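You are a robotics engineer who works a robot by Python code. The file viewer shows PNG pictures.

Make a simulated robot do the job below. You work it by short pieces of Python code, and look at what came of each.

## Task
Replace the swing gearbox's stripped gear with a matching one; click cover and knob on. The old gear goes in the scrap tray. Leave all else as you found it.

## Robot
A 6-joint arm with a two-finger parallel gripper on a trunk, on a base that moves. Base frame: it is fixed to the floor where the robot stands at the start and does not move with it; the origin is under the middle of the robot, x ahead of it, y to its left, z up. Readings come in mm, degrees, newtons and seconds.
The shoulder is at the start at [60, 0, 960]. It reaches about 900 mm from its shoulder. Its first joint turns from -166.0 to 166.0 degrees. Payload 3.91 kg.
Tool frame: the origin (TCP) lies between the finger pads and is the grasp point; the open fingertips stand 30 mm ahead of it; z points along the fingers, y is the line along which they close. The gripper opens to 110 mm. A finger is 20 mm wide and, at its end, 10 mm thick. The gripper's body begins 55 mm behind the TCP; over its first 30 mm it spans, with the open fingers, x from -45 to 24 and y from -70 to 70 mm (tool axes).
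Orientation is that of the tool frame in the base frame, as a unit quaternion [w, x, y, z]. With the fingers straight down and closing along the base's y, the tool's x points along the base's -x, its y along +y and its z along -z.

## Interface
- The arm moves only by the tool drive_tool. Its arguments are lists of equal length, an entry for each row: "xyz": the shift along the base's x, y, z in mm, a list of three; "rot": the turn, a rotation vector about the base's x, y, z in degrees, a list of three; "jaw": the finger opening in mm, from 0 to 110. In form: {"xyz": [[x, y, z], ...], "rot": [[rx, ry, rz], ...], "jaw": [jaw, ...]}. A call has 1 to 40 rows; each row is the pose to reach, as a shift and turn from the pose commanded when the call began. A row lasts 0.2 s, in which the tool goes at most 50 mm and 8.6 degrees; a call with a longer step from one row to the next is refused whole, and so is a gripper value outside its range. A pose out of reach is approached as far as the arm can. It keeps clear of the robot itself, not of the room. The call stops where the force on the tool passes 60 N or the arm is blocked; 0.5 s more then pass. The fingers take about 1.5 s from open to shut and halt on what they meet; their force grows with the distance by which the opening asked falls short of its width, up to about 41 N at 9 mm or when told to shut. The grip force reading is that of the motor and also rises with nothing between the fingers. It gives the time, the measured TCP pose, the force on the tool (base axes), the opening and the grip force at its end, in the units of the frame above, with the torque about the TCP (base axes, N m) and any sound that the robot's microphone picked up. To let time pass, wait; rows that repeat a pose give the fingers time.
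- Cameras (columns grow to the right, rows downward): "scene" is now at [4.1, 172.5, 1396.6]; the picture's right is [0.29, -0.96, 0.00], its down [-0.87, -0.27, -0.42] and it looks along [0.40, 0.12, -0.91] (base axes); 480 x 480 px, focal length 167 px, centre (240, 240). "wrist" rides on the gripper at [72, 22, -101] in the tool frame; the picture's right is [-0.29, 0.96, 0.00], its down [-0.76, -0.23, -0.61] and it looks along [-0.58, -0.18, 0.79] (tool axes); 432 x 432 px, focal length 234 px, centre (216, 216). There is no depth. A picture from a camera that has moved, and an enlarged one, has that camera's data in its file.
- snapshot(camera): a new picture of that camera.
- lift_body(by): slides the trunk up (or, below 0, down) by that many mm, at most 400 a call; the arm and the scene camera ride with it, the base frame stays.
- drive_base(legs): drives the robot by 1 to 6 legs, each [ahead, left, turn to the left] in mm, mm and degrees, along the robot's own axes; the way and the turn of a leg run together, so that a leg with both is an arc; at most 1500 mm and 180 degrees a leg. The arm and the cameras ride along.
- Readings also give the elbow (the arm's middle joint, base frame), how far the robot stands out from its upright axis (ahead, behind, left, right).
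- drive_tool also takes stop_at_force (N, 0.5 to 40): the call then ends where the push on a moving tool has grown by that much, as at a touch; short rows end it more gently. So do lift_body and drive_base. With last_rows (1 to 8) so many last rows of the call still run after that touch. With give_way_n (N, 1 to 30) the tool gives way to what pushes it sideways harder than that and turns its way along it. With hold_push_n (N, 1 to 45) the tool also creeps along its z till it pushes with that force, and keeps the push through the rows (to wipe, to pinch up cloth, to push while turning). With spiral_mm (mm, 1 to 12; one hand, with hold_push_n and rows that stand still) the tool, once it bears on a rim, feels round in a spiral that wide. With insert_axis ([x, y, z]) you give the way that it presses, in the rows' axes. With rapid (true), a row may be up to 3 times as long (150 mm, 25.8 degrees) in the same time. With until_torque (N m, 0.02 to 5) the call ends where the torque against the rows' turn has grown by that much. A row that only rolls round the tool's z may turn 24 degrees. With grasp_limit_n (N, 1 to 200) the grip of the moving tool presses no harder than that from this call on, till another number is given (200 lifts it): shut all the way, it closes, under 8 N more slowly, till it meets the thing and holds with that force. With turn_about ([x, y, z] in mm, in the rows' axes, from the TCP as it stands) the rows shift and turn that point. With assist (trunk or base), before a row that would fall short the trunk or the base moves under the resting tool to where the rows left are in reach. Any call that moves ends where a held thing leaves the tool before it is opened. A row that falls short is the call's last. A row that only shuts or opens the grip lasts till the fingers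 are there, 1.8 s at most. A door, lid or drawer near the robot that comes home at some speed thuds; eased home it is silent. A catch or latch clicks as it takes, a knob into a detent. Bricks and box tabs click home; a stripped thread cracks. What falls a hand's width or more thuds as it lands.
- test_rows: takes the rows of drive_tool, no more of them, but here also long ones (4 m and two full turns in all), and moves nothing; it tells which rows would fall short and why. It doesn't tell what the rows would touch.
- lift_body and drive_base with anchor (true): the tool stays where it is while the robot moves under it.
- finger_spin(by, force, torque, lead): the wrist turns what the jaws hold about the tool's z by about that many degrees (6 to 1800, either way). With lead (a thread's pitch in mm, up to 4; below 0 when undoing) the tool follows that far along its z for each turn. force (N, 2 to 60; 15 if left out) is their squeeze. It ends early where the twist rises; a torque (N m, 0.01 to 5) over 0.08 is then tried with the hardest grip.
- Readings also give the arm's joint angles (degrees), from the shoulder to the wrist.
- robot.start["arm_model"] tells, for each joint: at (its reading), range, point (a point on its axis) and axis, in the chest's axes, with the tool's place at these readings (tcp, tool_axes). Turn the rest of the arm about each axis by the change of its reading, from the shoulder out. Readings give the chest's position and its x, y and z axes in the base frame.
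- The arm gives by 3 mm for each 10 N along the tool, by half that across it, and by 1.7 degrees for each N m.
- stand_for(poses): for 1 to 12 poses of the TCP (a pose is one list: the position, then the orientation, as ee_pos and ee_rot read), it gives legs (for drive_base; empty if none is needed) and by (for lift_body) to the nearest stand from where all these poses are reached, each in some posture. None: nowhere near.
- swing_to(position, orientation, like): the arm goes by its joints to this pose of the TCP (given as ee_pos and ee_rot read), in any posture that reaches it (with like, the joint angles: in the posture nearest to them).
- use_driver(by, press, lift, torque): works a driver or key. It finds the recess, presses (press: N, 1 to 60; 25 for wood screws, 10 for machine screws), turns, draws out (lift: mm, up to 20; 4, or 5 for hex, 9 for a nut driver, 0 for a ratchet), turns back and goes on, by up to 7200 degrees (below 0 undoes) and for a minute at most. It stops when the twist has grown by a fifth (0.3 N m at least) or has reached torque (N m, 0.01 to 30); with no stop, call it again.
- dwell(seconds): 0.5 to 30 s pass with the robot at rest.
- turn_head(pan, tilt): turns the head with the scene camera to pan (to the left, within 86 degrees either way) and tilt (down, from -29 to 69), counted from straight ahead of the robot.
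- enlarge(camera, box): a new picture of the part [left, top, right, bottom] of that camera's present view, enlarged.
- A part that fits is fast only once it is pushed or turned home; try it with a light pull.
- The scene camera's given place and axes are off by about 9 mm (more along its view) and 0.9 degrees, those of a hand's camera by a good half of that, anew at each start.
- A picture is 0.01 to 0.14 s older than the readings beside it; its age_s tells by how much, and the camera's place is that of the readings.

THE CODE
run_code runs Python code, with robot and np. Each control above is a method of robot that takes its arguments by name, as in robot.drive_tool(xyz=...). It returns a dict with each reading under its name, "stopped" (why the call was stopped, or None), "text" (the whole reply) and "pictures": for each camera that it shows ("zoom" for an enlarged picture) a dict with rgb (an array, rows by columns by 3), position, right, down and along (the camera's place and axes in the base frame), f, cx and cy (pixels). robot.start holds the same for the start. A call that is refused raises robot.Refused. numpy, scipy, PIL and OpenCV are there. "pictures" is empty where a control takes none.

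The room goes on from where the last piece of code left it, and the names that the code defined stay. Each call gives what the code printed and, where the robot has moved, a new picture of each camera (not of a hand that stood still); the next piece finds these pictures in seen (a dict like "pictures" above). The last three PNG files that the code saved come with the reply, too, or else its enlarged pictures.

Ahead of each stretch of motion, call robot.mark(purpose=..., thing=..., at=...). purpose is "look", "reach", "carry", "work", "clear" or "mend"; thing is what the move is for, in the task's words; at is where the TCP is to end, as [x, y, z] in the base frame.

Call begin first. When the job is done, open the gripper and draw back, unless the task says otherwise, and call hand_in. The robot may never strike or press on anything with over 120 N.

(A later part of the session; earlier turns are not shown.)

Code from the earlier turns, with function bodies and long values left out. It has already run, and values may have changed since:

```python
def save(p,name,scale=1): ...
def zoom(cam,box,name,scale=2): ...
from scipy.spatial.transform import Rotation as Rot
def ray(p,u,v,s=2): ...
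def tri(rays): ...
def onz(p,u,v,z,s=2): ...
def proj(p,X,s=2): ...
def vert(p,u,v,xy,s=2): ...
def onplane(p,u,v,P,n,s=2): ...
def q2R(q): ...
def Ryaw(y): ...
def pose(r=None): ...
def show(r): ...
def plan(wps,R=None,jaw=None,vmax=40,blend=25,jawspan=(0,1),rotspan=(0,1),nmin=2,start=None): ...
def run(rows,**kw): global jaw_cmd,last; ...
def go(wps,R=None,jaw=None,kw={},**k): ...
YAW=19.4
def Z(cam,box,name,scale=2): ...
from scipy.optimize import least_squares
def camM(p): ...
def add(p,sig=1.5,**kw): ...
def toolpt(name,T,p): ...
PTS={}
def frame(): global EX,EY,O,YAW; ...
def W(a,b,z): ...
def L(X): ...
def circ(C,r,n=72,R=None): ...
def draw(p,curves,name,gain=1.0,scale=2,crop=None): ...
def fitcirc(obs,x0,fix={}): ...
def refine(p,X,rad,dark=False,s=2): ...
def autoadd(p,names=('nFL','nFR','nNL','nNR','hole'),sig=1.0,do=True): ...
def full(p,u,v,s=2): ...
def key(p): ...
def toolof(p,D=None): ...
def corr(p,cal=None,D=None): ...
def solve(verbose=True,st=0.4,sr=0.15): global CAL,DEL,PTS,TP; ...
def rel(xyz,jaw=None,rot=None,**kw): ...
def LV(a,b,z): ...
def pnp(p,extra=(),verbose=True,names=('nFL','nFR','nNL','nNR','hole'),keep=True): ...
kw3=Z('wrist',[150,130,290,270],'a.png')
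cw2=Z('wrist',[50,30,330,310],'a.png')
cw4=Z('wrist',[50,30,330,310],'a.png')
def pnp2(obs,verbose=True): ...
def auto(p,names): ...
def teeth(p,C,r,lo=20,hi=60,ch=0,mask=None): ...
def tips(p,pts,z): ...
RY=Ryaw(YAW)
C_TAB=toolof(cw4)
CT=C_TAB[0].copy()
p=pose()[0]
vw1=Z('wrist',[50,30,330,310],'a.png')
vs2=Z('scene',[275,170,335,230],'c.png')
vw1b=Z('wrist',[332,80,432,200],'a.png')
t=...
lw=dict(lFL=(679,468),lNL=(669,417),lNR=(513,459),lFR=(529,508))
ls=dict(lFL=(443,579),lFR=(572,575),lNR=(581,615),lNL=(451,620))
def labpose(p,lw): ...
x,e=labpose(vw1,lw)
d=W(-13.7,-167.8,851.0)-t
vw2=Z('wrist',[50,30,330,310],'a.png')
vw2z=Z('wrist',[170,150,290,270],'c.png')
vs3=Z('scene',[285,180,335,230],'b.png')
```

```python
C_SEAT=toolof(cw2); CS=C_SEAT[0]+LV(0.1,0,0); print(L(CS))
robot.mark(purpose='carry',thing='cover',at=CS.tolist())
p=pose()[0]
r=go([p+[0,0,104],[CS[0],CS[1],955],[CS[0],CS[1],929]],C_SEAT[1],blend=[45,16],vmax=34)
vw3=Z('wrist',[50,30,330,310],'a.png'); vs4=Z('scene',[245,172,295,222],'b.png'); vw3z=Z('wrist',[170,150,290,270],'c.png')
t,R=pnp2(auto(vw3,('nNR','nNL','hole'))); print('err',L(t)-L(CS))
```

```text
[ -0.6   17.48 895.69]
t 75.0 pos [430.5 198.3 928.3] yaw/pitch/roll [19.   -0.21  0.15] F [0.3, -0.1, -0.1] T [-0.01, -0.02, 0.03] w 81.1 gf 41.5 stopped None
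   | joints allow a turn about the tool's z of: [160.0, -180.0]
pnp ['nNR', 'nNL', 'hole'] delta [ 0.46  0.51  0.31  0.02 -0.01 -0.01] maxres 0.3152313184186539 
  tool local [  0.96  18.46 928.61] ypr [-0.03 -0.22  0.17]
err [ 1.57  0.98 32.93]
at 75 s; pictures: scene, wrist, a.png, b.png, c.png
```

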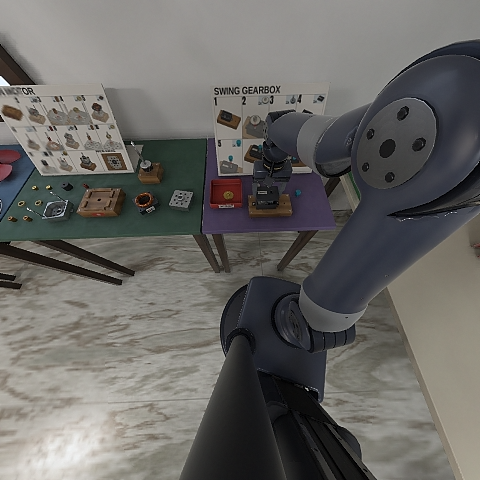

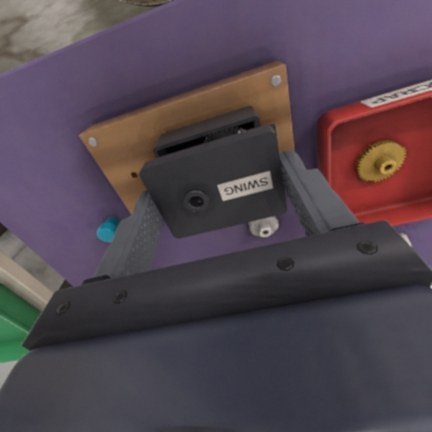

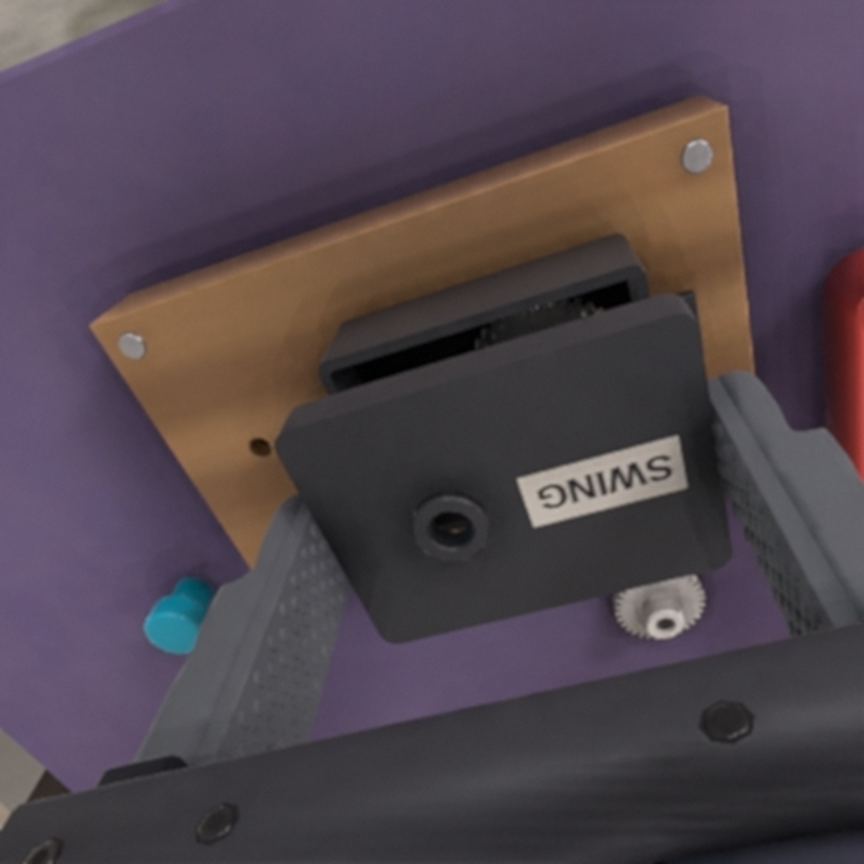

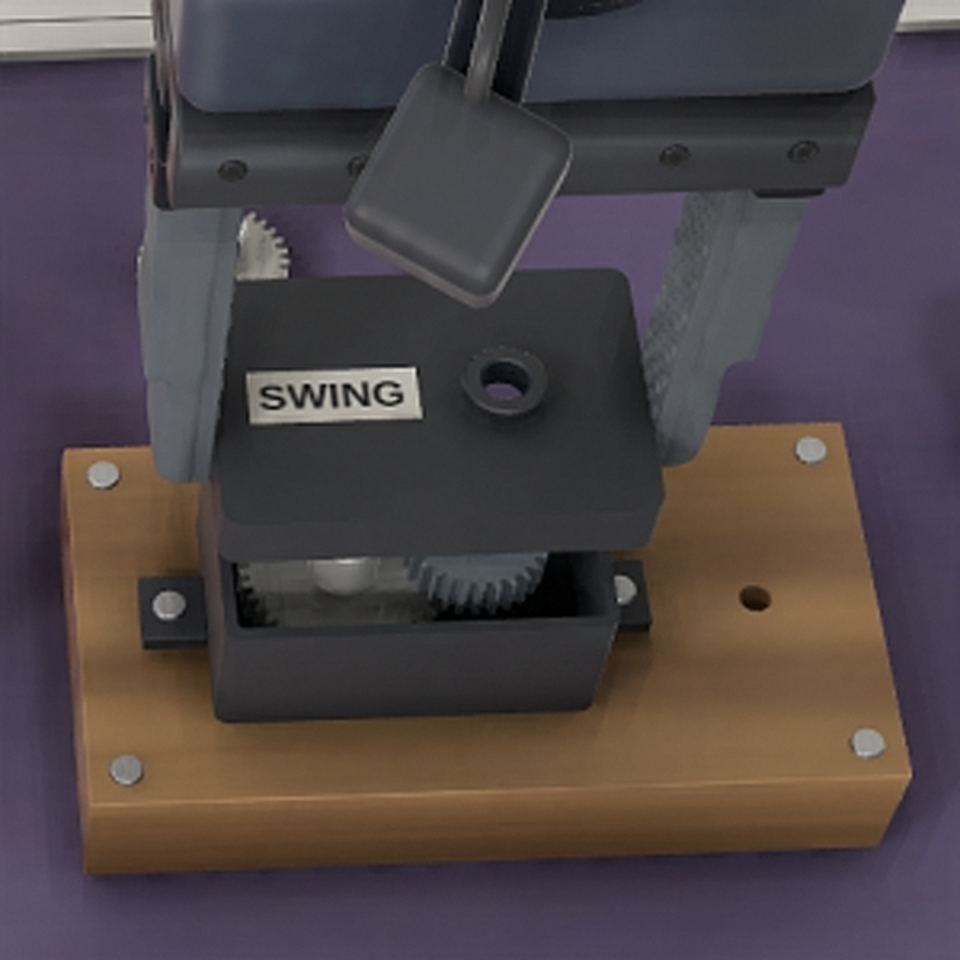

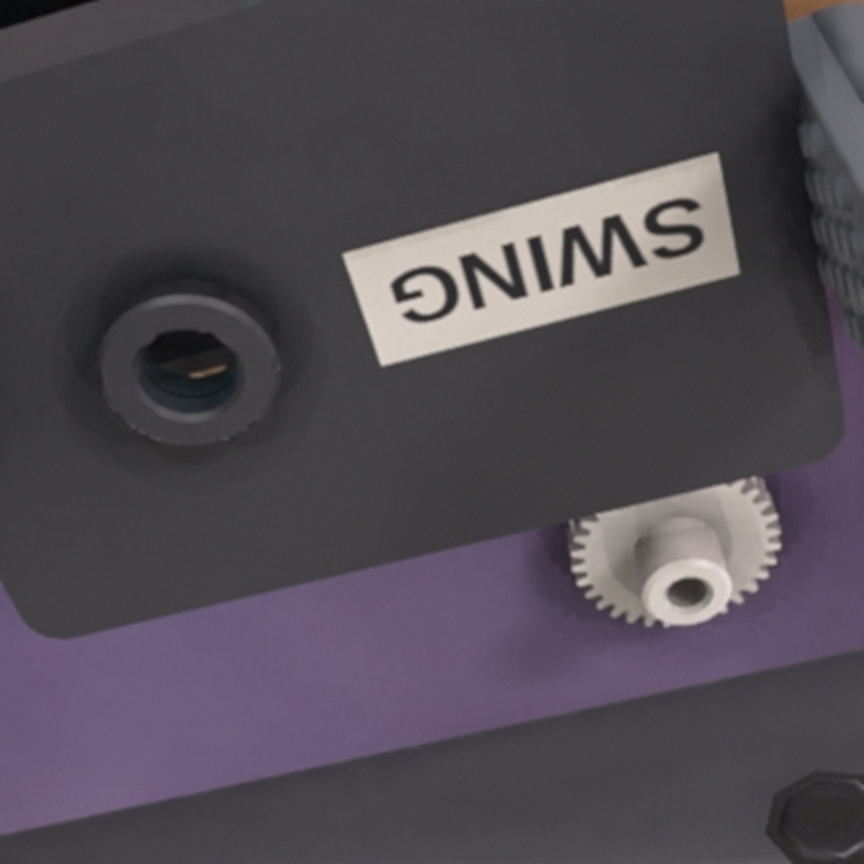

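```python
def cover_err(t,R):
    c=C_SEAT[1].inv().apply(W(0,17.4,870)-C_SEAT[0])+[0.1,0,0.05]
    return (W(0,17.4,870)-(t+R.apply(c)))
e=cover_err(t,R); d=e*[1,1,0]*0.9; print(e)
r=rel([d*0.8+[0,0,-1.5]]+[d+[0,0,-z] for z in (4,7,10,12.5)],stop_at_force=4)
vw4=Z('wrist',[50,30,330,310],'a.png'); vw4z=Z('wrist',[170,150,290,270],'c.png')
t,R=pnp2(auto(vw4,('nNR','nNL','hole'))); e=cover_err(t,R); print('err',e)
if r['stopped'] is None and np.linalg.norm(e[:2])<1.5:
    d=e*[1,1,0]*0.7
    r=rel([d+[0,0,-z] for z in np.linspace(1.5,t[2]-906,5)],stop_at_force=4)
    vw5=Z('wrist',[50,30,330,310],'a.png'); vs5=Z('scene',[245,172,295,222],'b.png'); vw5z=Z('wrist',[170,150,290,270],'c.png')
    t,R=pnp2(auto(vw5,('nNR','nNL','hole'))); e=cover_err(t,R); print('err',e)
```

```text
[ -1.27  -1.54 -32.88]
t 76.3 pos [429.1 198.1 916.1] yaw/pitch/roll [19.   -0.21  0.15] F [0.0, -0.2, -0.9] T [-0.01, -0.01, -0.02] w 81.1 gf 40.9 stopped None
   | joints allow a turn about the tool's z of: [160.0, -180.0]
pnp ['nNR', 'nNL', 'hole'] delta [-0.84  0.03 -0.31  0.01  0.02 -0.02] maxres 0.19151501333460885 
  tool local [ -1.81  18.71 915.79] ypr [-0.04 -0.18  0.16]
err [  1.45  -0.87 -20.05]
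at 76 s; pictures: scene, wrist, a.png, c.png
```

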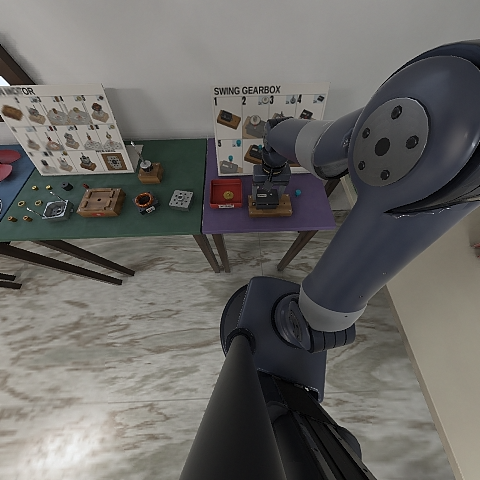

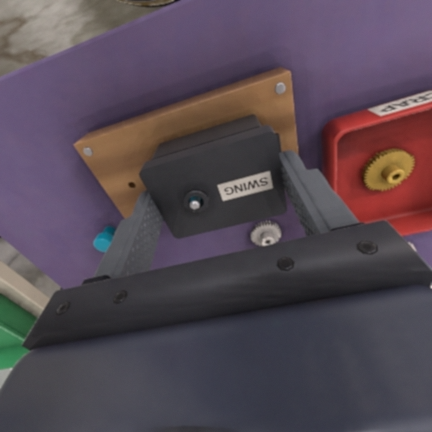

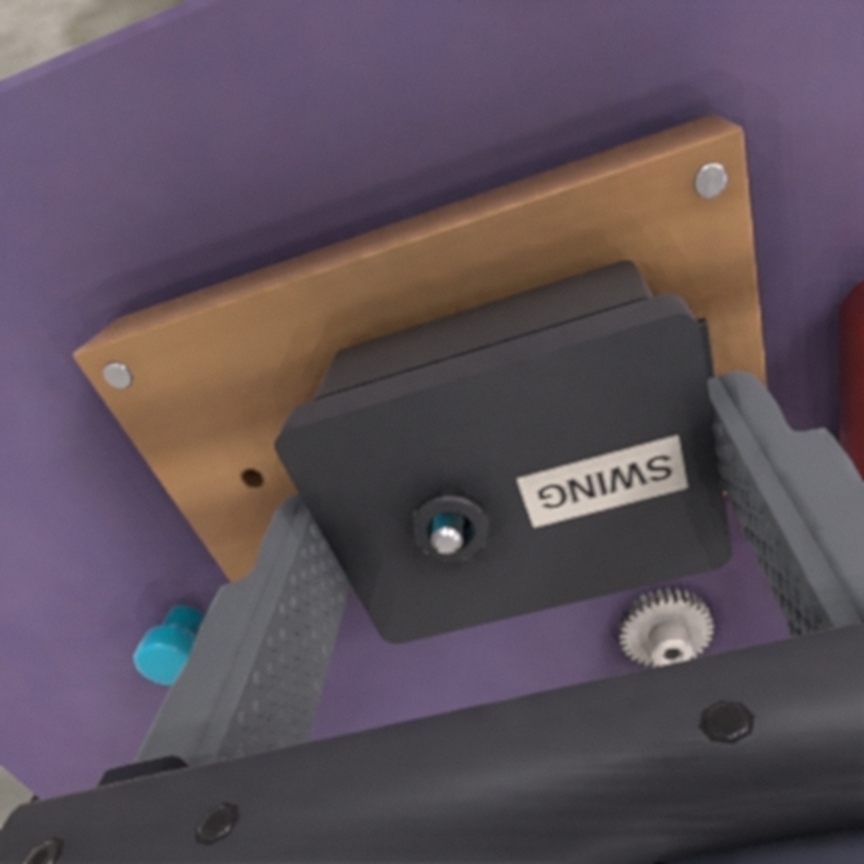

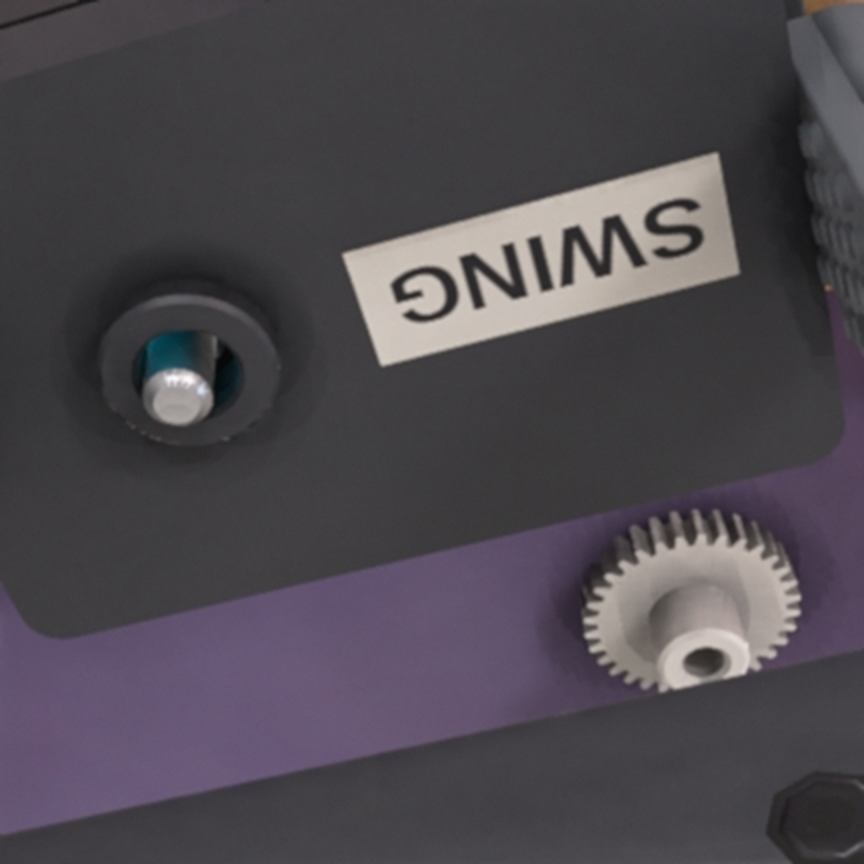

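```python
d=e*[1,1,0]*0.75
r=rel([d+[0,0,-z] for z in np.linspace(1.2,t[2]-906,5)],stop_at_force=4)
vw5=Z('wrist',[50,30,330,310],'a.png'); vs5=Z('scene',[245,172,295,222],'b.png'); vw5z=Z('wrist',[170,150,290,270],'c.png')
t,R=pnp2(auto(vw5,('nNR','nNL','hole'))); e=cover_err(t,R); print('err',e)
```

```text
t 77.8 pos [429.3 197.5 905.3] yaw/pitch/roll [19.   -0.21  0.15] F [-0.1, 0.4, -0.2] T [0.0, -0.01, 0.0] w 81.1 gf 40.8 stopped None
   | joints allow a turn about the tool's z of: [160.0, -180.0]
pnp ['nNR', 'nNL', 'hole'] delta [ 0.25 -0.35  0.69 -0.03 -0.01 -0.01] maxres 0.23281735278693816 
  tool local [ -0.91  17.35 905.99] ypr [-0.02 -0.21  0.12]
err [  0.14   0.13 -10.26]
at 78 s; pictures: scene, wrist, a.png, b.png, c.png
```

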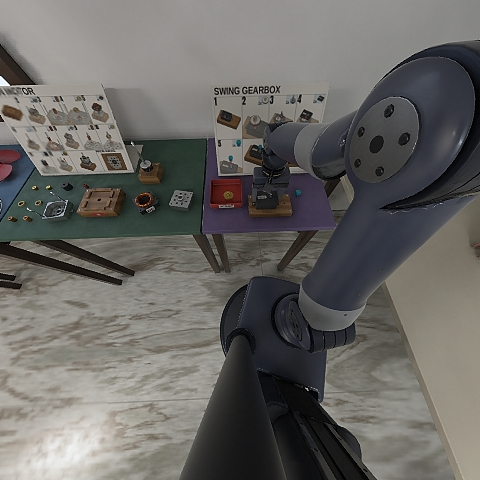

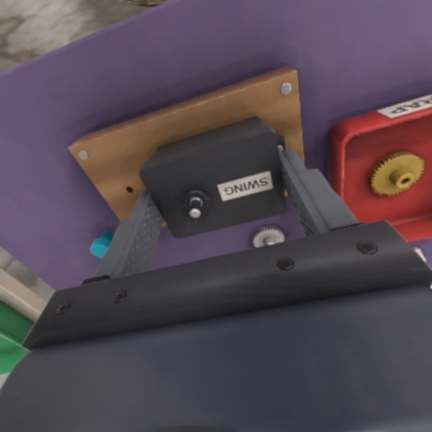

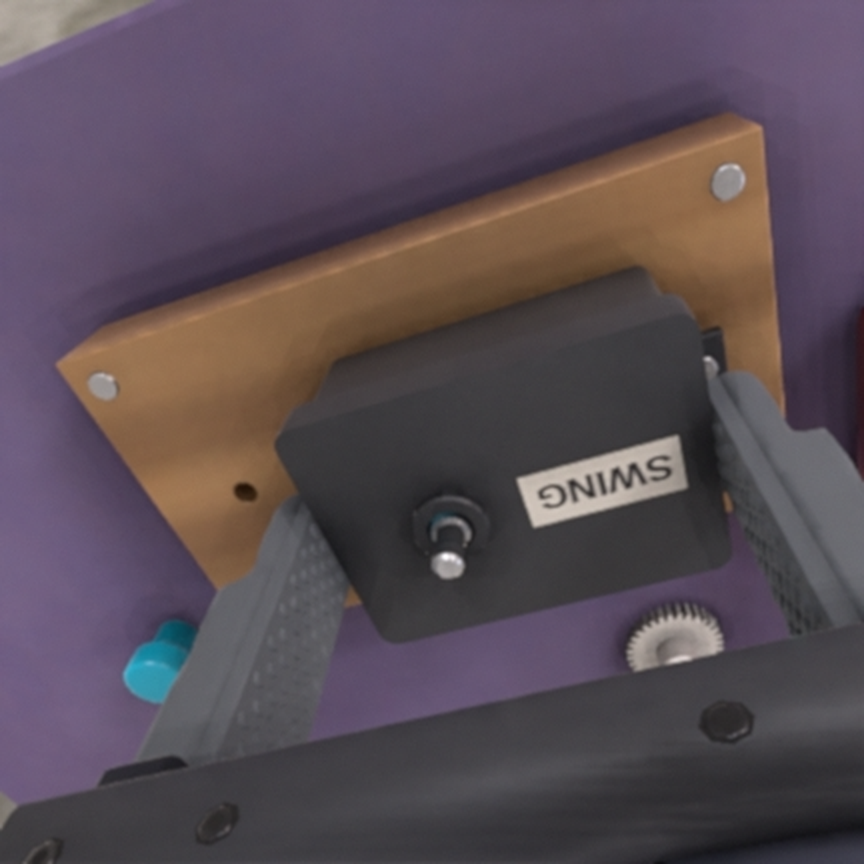

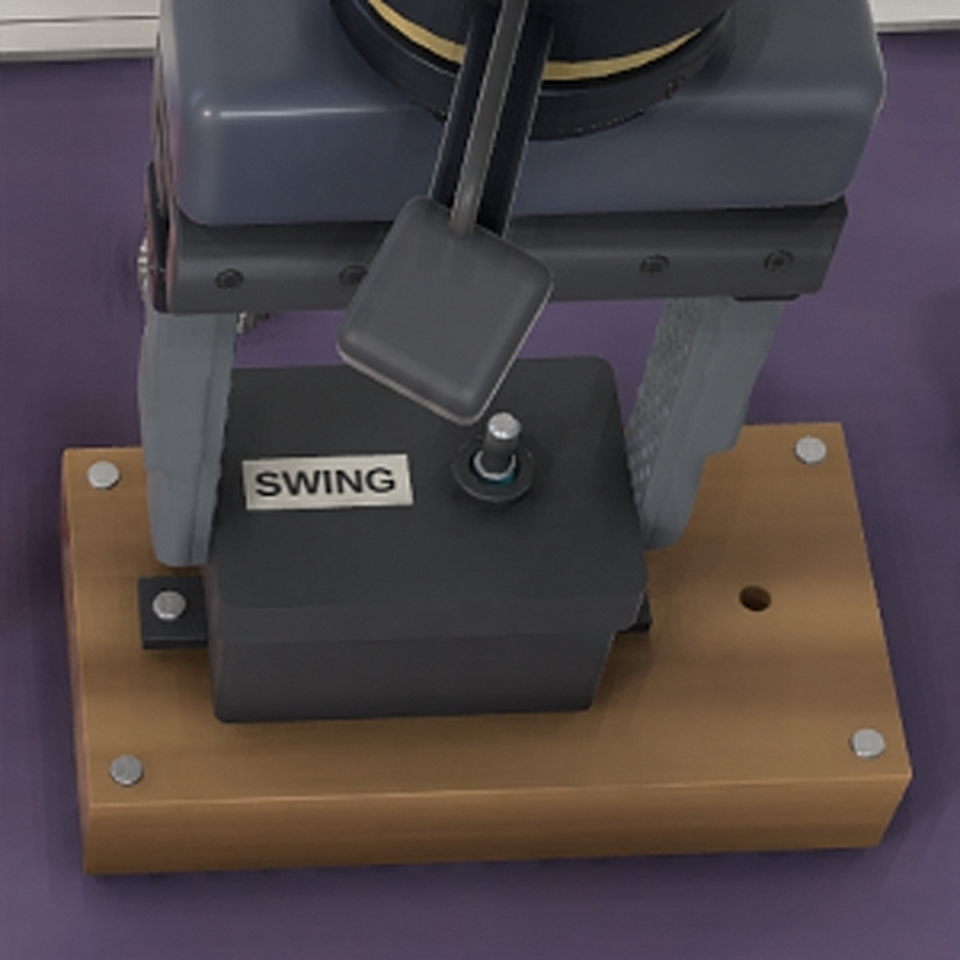

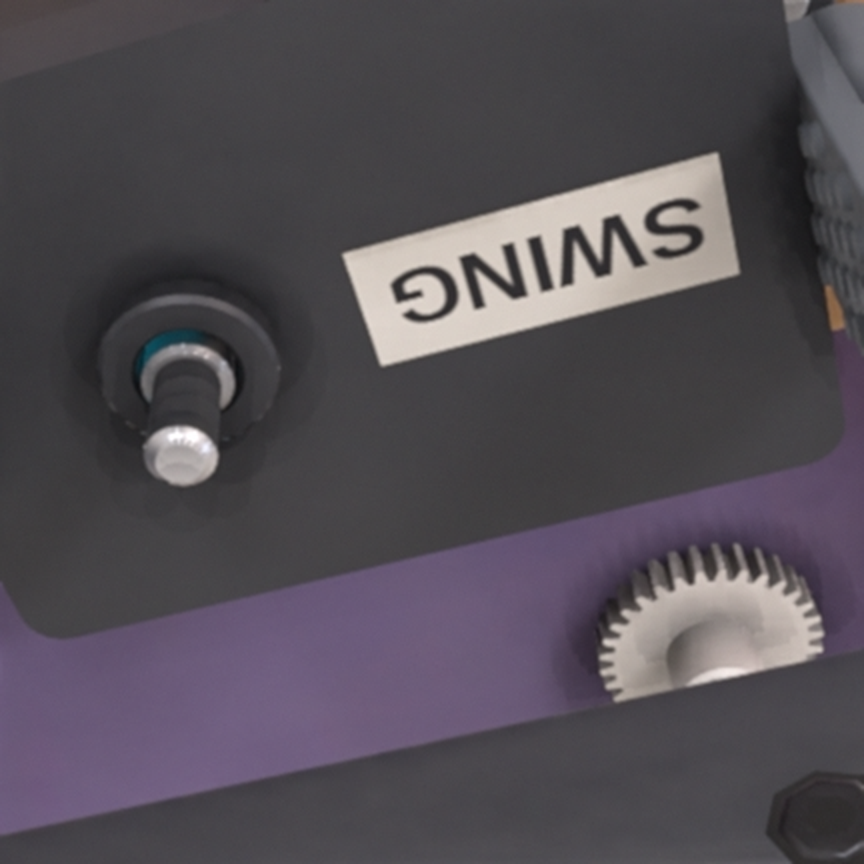

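```python
robot.mark(purpose='work',thing='cover',at=CS.tolist())
r=rel([e*[1,1,0]*0.5+[0,0,-z] for z in np.arange(1.5,15.1,1.5)],stop_at_force=6)
vw6=Z('wrist',[50,30,330,310],'a.png'); t,R=pnp2(auto(vw6,('nNR','nNL','hole'))); e=cover_err(t,R); print('err',e)
if e[2]>-5 and np.linalg.norm(e[:2])<1.0:
    r=rel([[0,0,-z] for z in np.arange(1.5,16.6,1.5)],stop_at_force=30)
    vw7=Z('wrist',[50,30,330,310],'a.png'); t,R=pnp2(auto(vw7,('nNR','nNL','hole'))); e=cover_err(t,R); print('err',e)
vs7=Z('scene',[245,175,295,225],'b.png'); vw7z=Z('wrist',[170,150,290,270],'c.png')
```

```text
t 80.1 pos [428.9 196.5 896.1] yaw/pitch/roll [19.   -0.21  0.15] F [-2.0, 1.8, -2.0] T [-0.04, -0.01, 0.02] w 81.1 gf 41.1 stopped stopped in row 9: the force on the tool changed by as much as was asked; the commanded pose now lies on the row's line, as far along as the tool got
   | joints allow a turn about the tool's z of: [160.0, -180.0]
   | heard: snap
   | stopped in row 9: the force on the tool changed by as much as was asked; the commanded pose now lies on the row's line, as far along as the tool got
pnp ['nNR', 'nNL', 'hole'] delta [ 0.72  0.65 -0.09  0.03 -0.01 -0.01] maxres 0.28342196955449594 
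  tool local [ -0.85  17.33 896.01] ypr [-0.02 -0.21  0.18]
err [ 0.08  0.11 -0.28]
t 82.7 pos [428.9 196.5 896.1] yaw/pitch/roll [19.   -0.21  0.15] F [-2.5, 1.7, 1.3] T [-0.02, -0.03, -0.04] w 81.1 gf 41.0 stopped stopped in row 10: the force on the tool changed by as much as was asked; the commanded pose now lies on the row's line, as far along as the tool got
   | joints allow a turn about the tool's z of: [160.0, -180.0]
   | stopped in row 10: the force on the tool changed by as much as was asked; the commanded pose now lies on the row's line, as far along as the tool got
pnp ['nNR', 'nNL', 'hole'] delta [ 0.72  0.65 -0.09  0.03 -0.01 -0.01] maxres 0.2698500440709495 
  tool local [ -0.84  17.34 896.01] ypr [-0.02 -0.21  0.18]
err [ 0.08  0.1  -0.28]
at 83 s; pictures: scene, wrist, a.png, b.png, c.png
```

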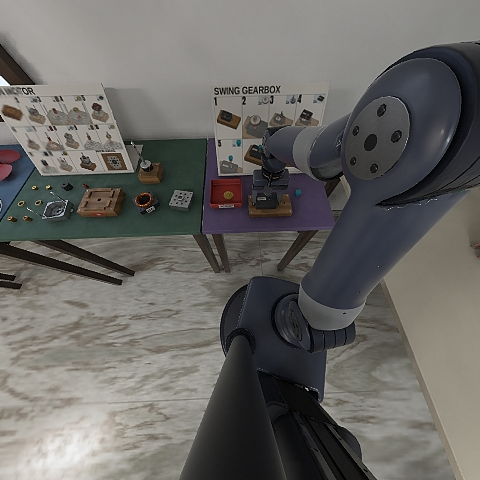

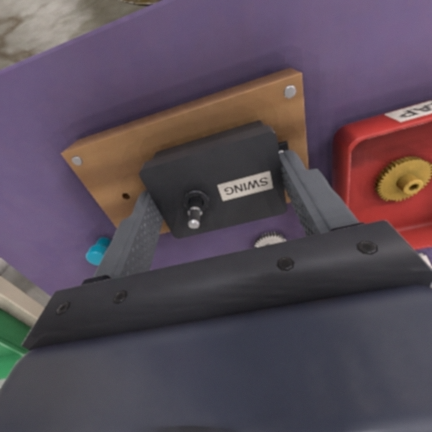

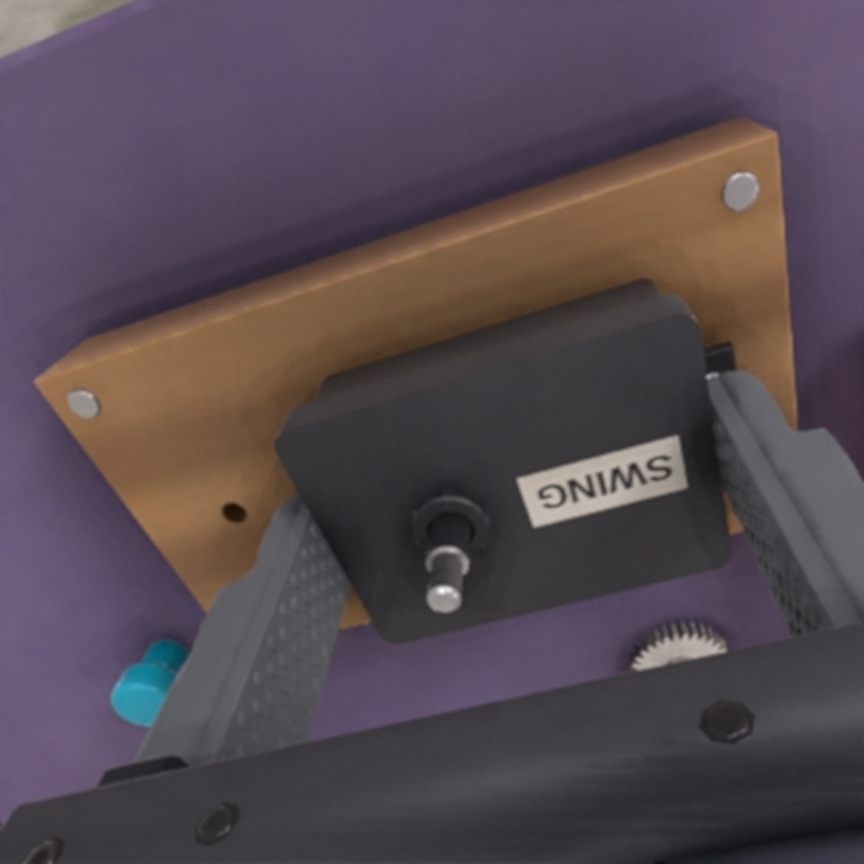

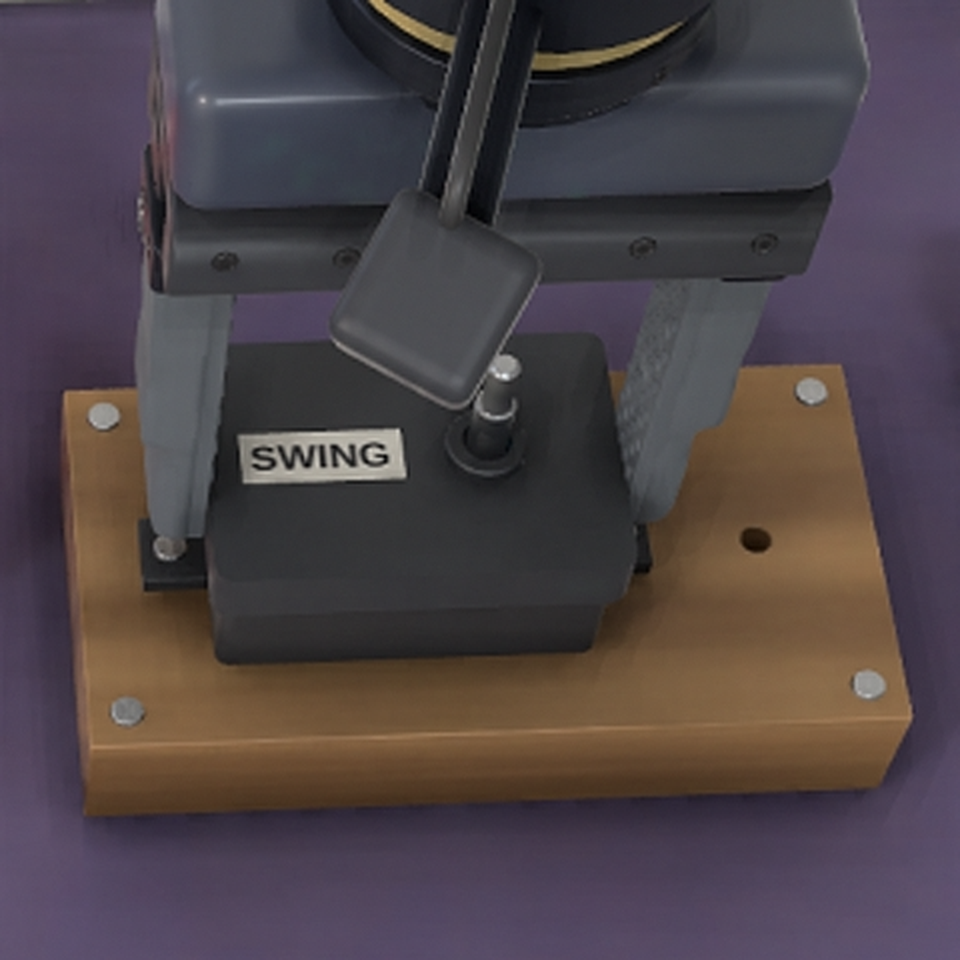

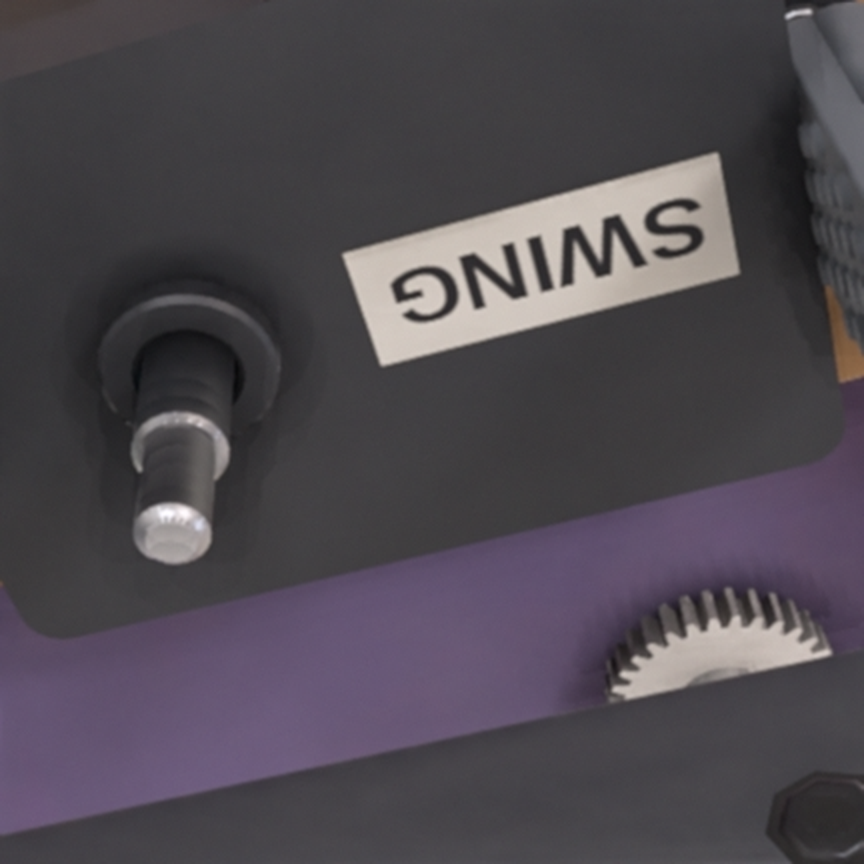

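```python
r=rel([[0,0,z] for z in (0.6,1.2,1.7,2.1,2.5,2.9)],stop_at_force=4)
vw8=Z('wrist',[50,30,330,310],'a.png'); t,R=pnp2(auto(vw8,('nNR','nNL','hole'))); e=cover_err(t,R); print('err',e)
vw8z=Z('wrist',[170,150,290,270],'c.png')
```

```text
t 84.4 pos [428.9 196.5 896.1] yaw/pitch/roll [19.   -0.21  0.15] F [-3.2, 1.3, -1.0] T [0.0, -0.02, -0.05] w 81.1 gf 40.7 stopped stopped in row 6: the force on the tool changed by as much as was asked; the commanded pose now lies on the row's line, as far along as the tool got
   | joints allow a turn about the tool's z of: [160.0, -180.0]
   | stopped in row 6: the force on the tool changed by as much as was asked; the commanded pose now lies on the row's line, as far along as the tool got
pnp ['nNR', 'nNL', 'hole'] delta [ 0.71  0.65 -0.09  0.02 -0.01 -0.01] maxres 0.2629168681617955 
  tool local [ -0.86  17.33 896.01] ypr [-0.02 -0.22  0.18]
err [ 0.09  0.11 -0.27]
at 84 s; pictures: scene, wrist, a.png, c.png
```

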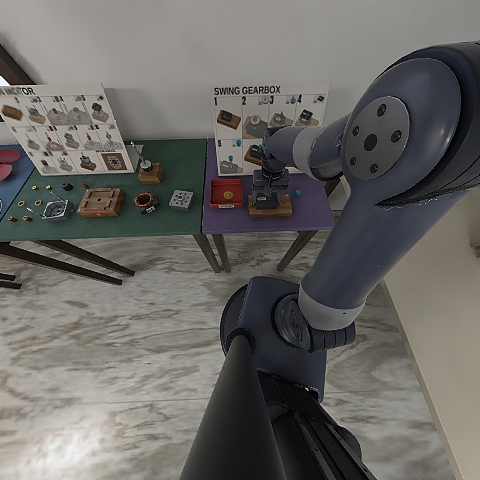

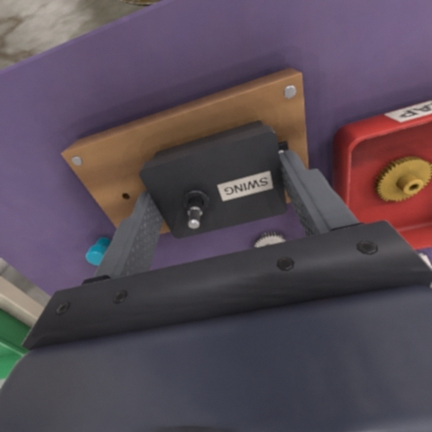

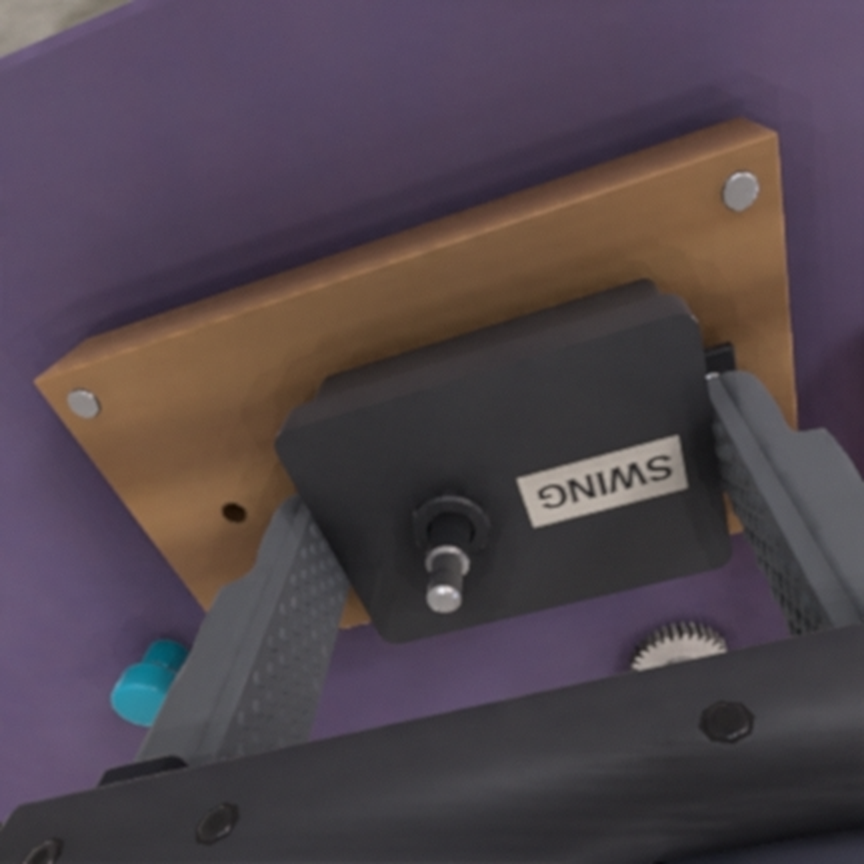

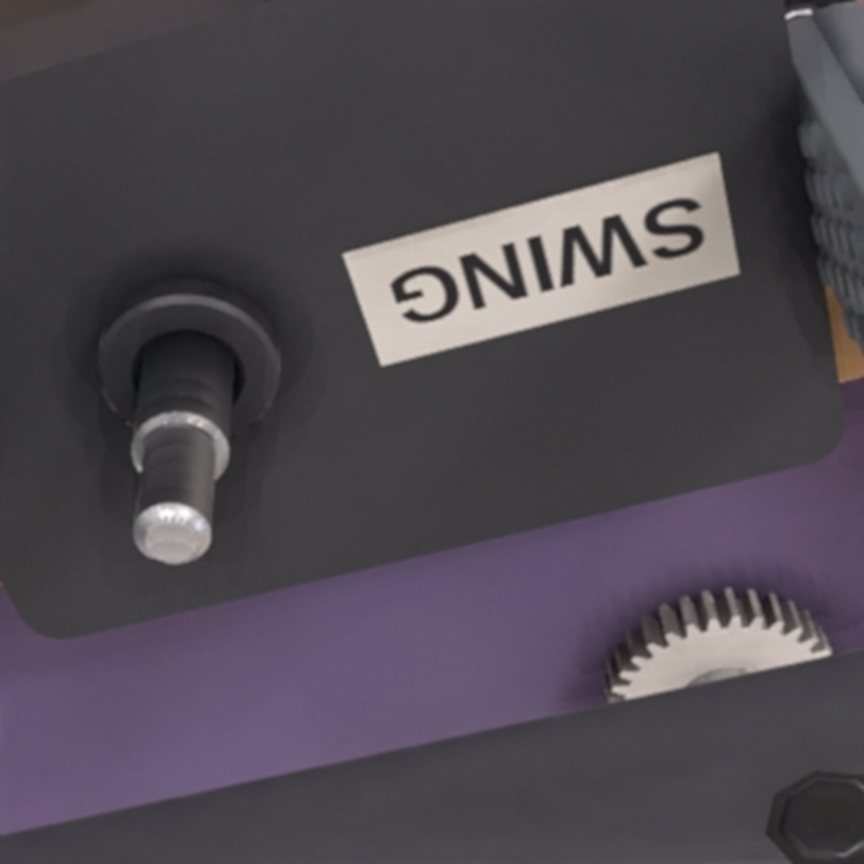

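```python
robot.mark(purpose='clear',thing='cover',at=(pose()[0]+[0,0,40]).tolist())
r=rel([[0,0,0]],jaw=96)
KT=toolof(kw3)[0].copy(); print(L(KT))
robot.mark(purpose='reach',thing='knob',at=KT.tolist())
p=pose()[0]
r=go([p+[0,0,58],[KT[0],KT[1],945],KT+[0,0,3]],RY,33,blend=[20,50],vmax=36,jawspan=(0.3,0.72))
uw1=Z('wrist',[150,130,290,270],'a.png'); us1=Z('scene',[275,165,325,215],'b.png'); uw1b=Z('wrist',[250,10,432,192],'c.png')
t,R=pnp2(auto(uw1b,('nFR','hole','earR')))
```

```text
t 85.0 pos [431.2 196.  895.8] yaw/pitch/roll [19.   -0.09  0.13] F [0.6, 0.8, 0.7] T [0.03, 0.01, -0.01] w 95.7 gf 0.0 stopped None
   | mean force: [-0.84, 0.28, -0.42]
   | joints allow a turn about the tool's z of: [160.0, -180.0]
[  57.07 -123.82  856.45]
t 87.7 pos [530.6  82.2 861.8] yaw/pitch/roll [19.   -0.11  0.02] F [0.2, 0.4, -0.3] T [0.0, 0.02, -0.04] w 33.1 gf 0.1 stopped None
   | joints allow a turn about the tool's z of: [180.0, -160.0]
pnp ['nFR', 'hole'] delta [-0.43  1.15 -0.29  0.    0.01 -0.03] maxres 0.49407992466740325 
  tool local [  57.14 -123.01  861.51] ypr [-0.05 -0.1   0.02]
at 88 s; pictures: scene, wrist, a.png, b.png, c.png
```

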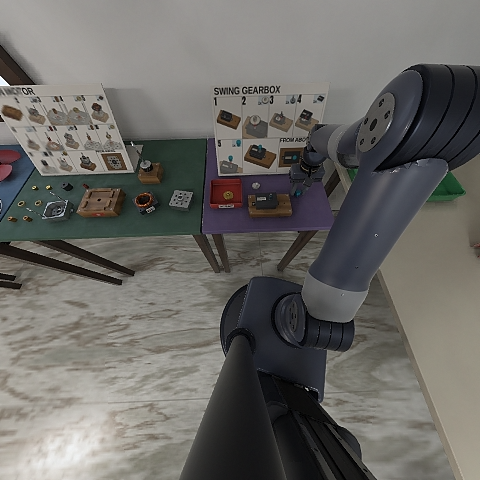

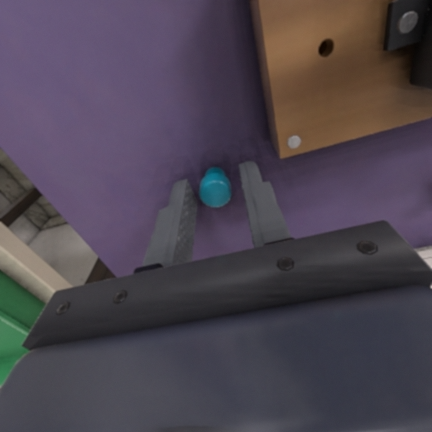

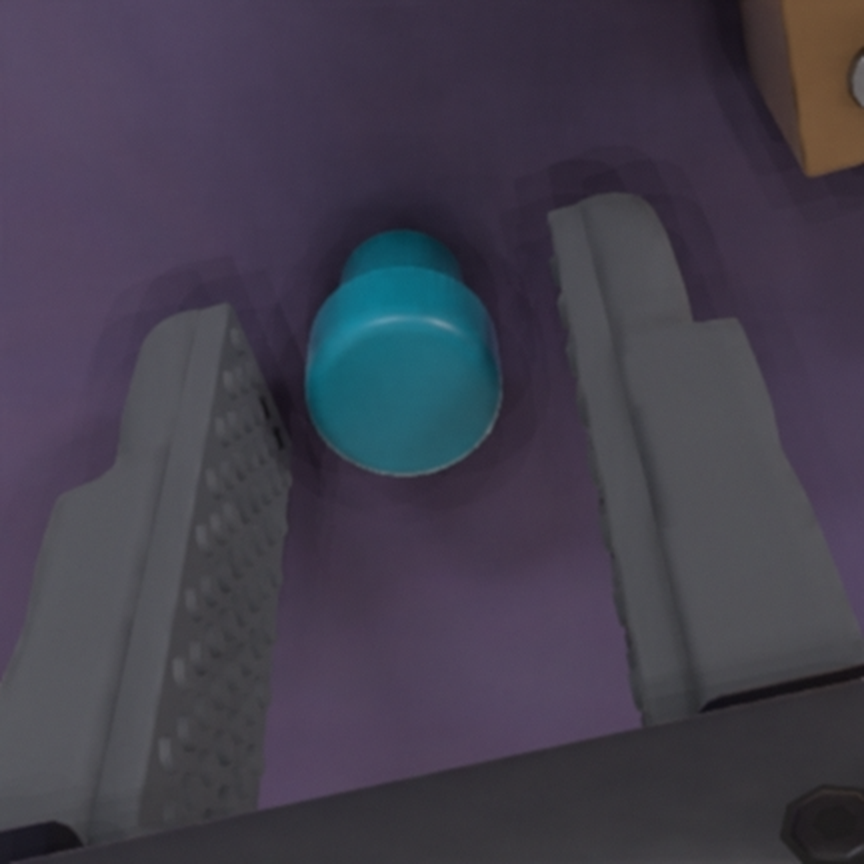

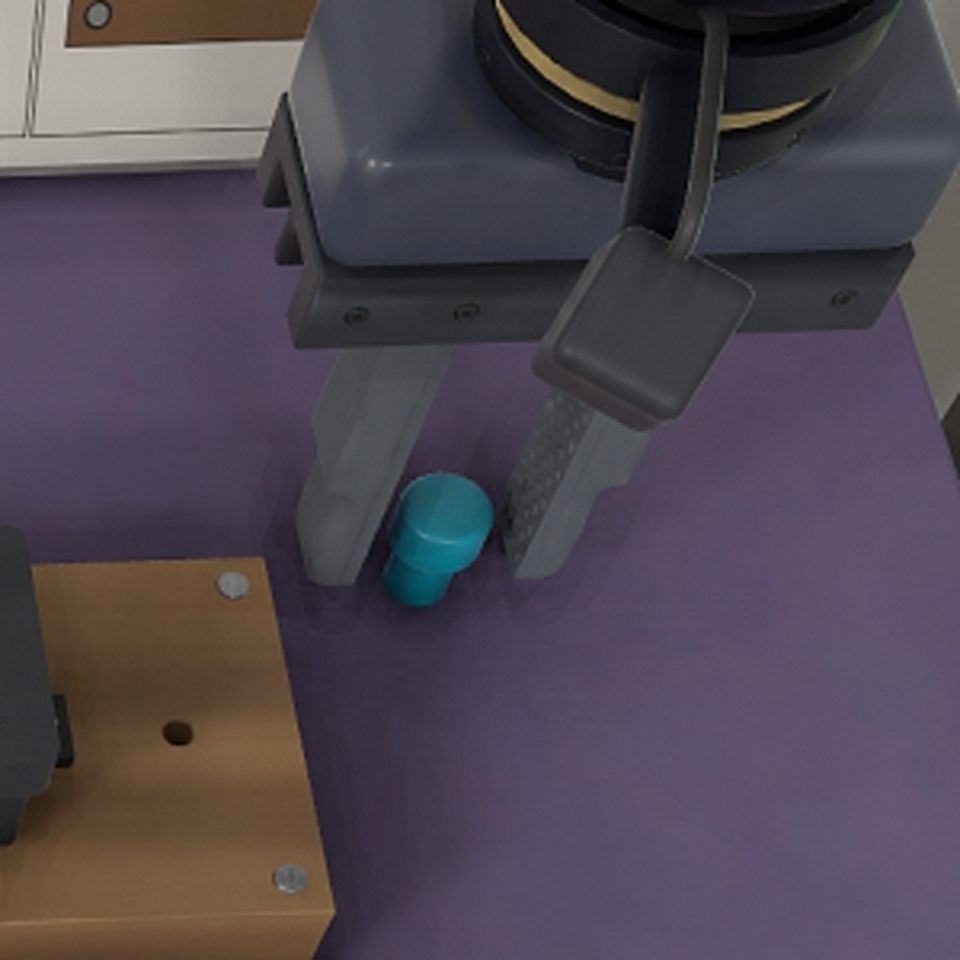

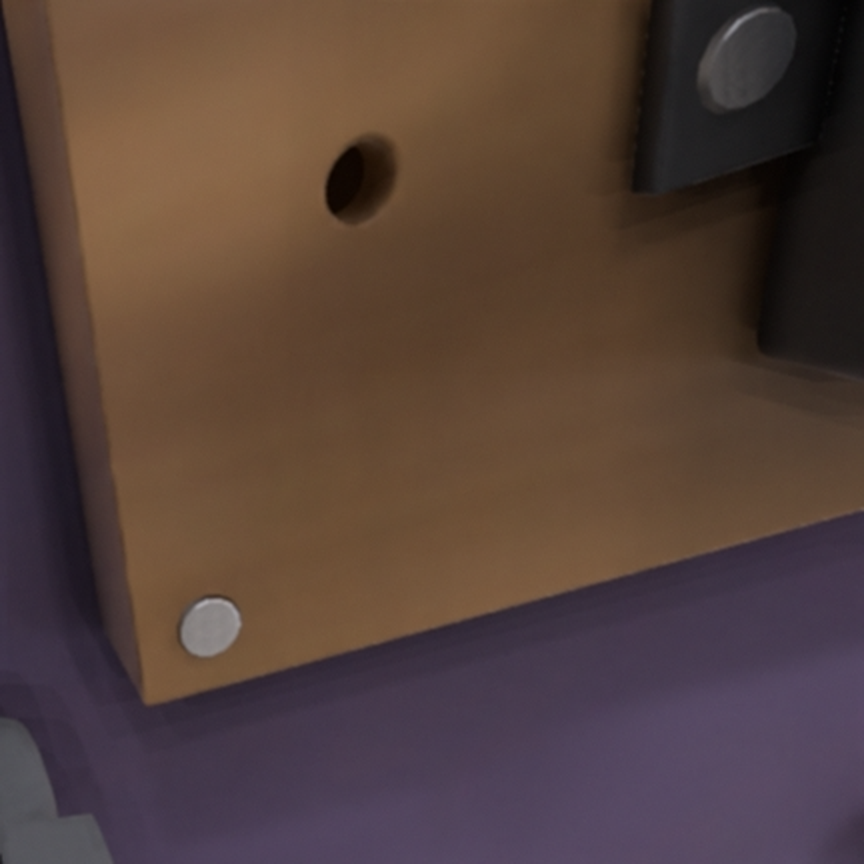

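```python
d=KT-t; print(d)
r=rel([d*0.5,d*0.9,d,d],jaw=[30,26,22,0])
uw2=Z('wrist',[150,130,290,270],'a.png'); us2=Z('scene',[275,165,325,215],'b.png'); uw2b=Z('wrist',[250,10,432,192],'c.png')
t,R=pnp2(auto(uw2b,('nFR','hole')))
```

```text
[ 0.2  -0.79 -5.06]
t 89.1 pos [529.9  82.9 856. ] yaw/pitch/roll [19.   -0.11  0.02] F [0.4, 0.1, 1.7] T [0.01, -0.02, 0.01] w 17.8 gf 40.9 stopped None
   | joints allow a turn about the tool's z of: [180.0, -160.0]
pnp ['nFR', 'hole'] delta [ 0.02 -0.58 -0.27 -0.    0.02 -0.06] maxres 1.092519228283706 
  tool local [  56.57 -123.91  855.73] ypr [-0.08 -0.09  0.02]
at 89 s; pictures: scene, wrist, a.png, b.png, c.png
```

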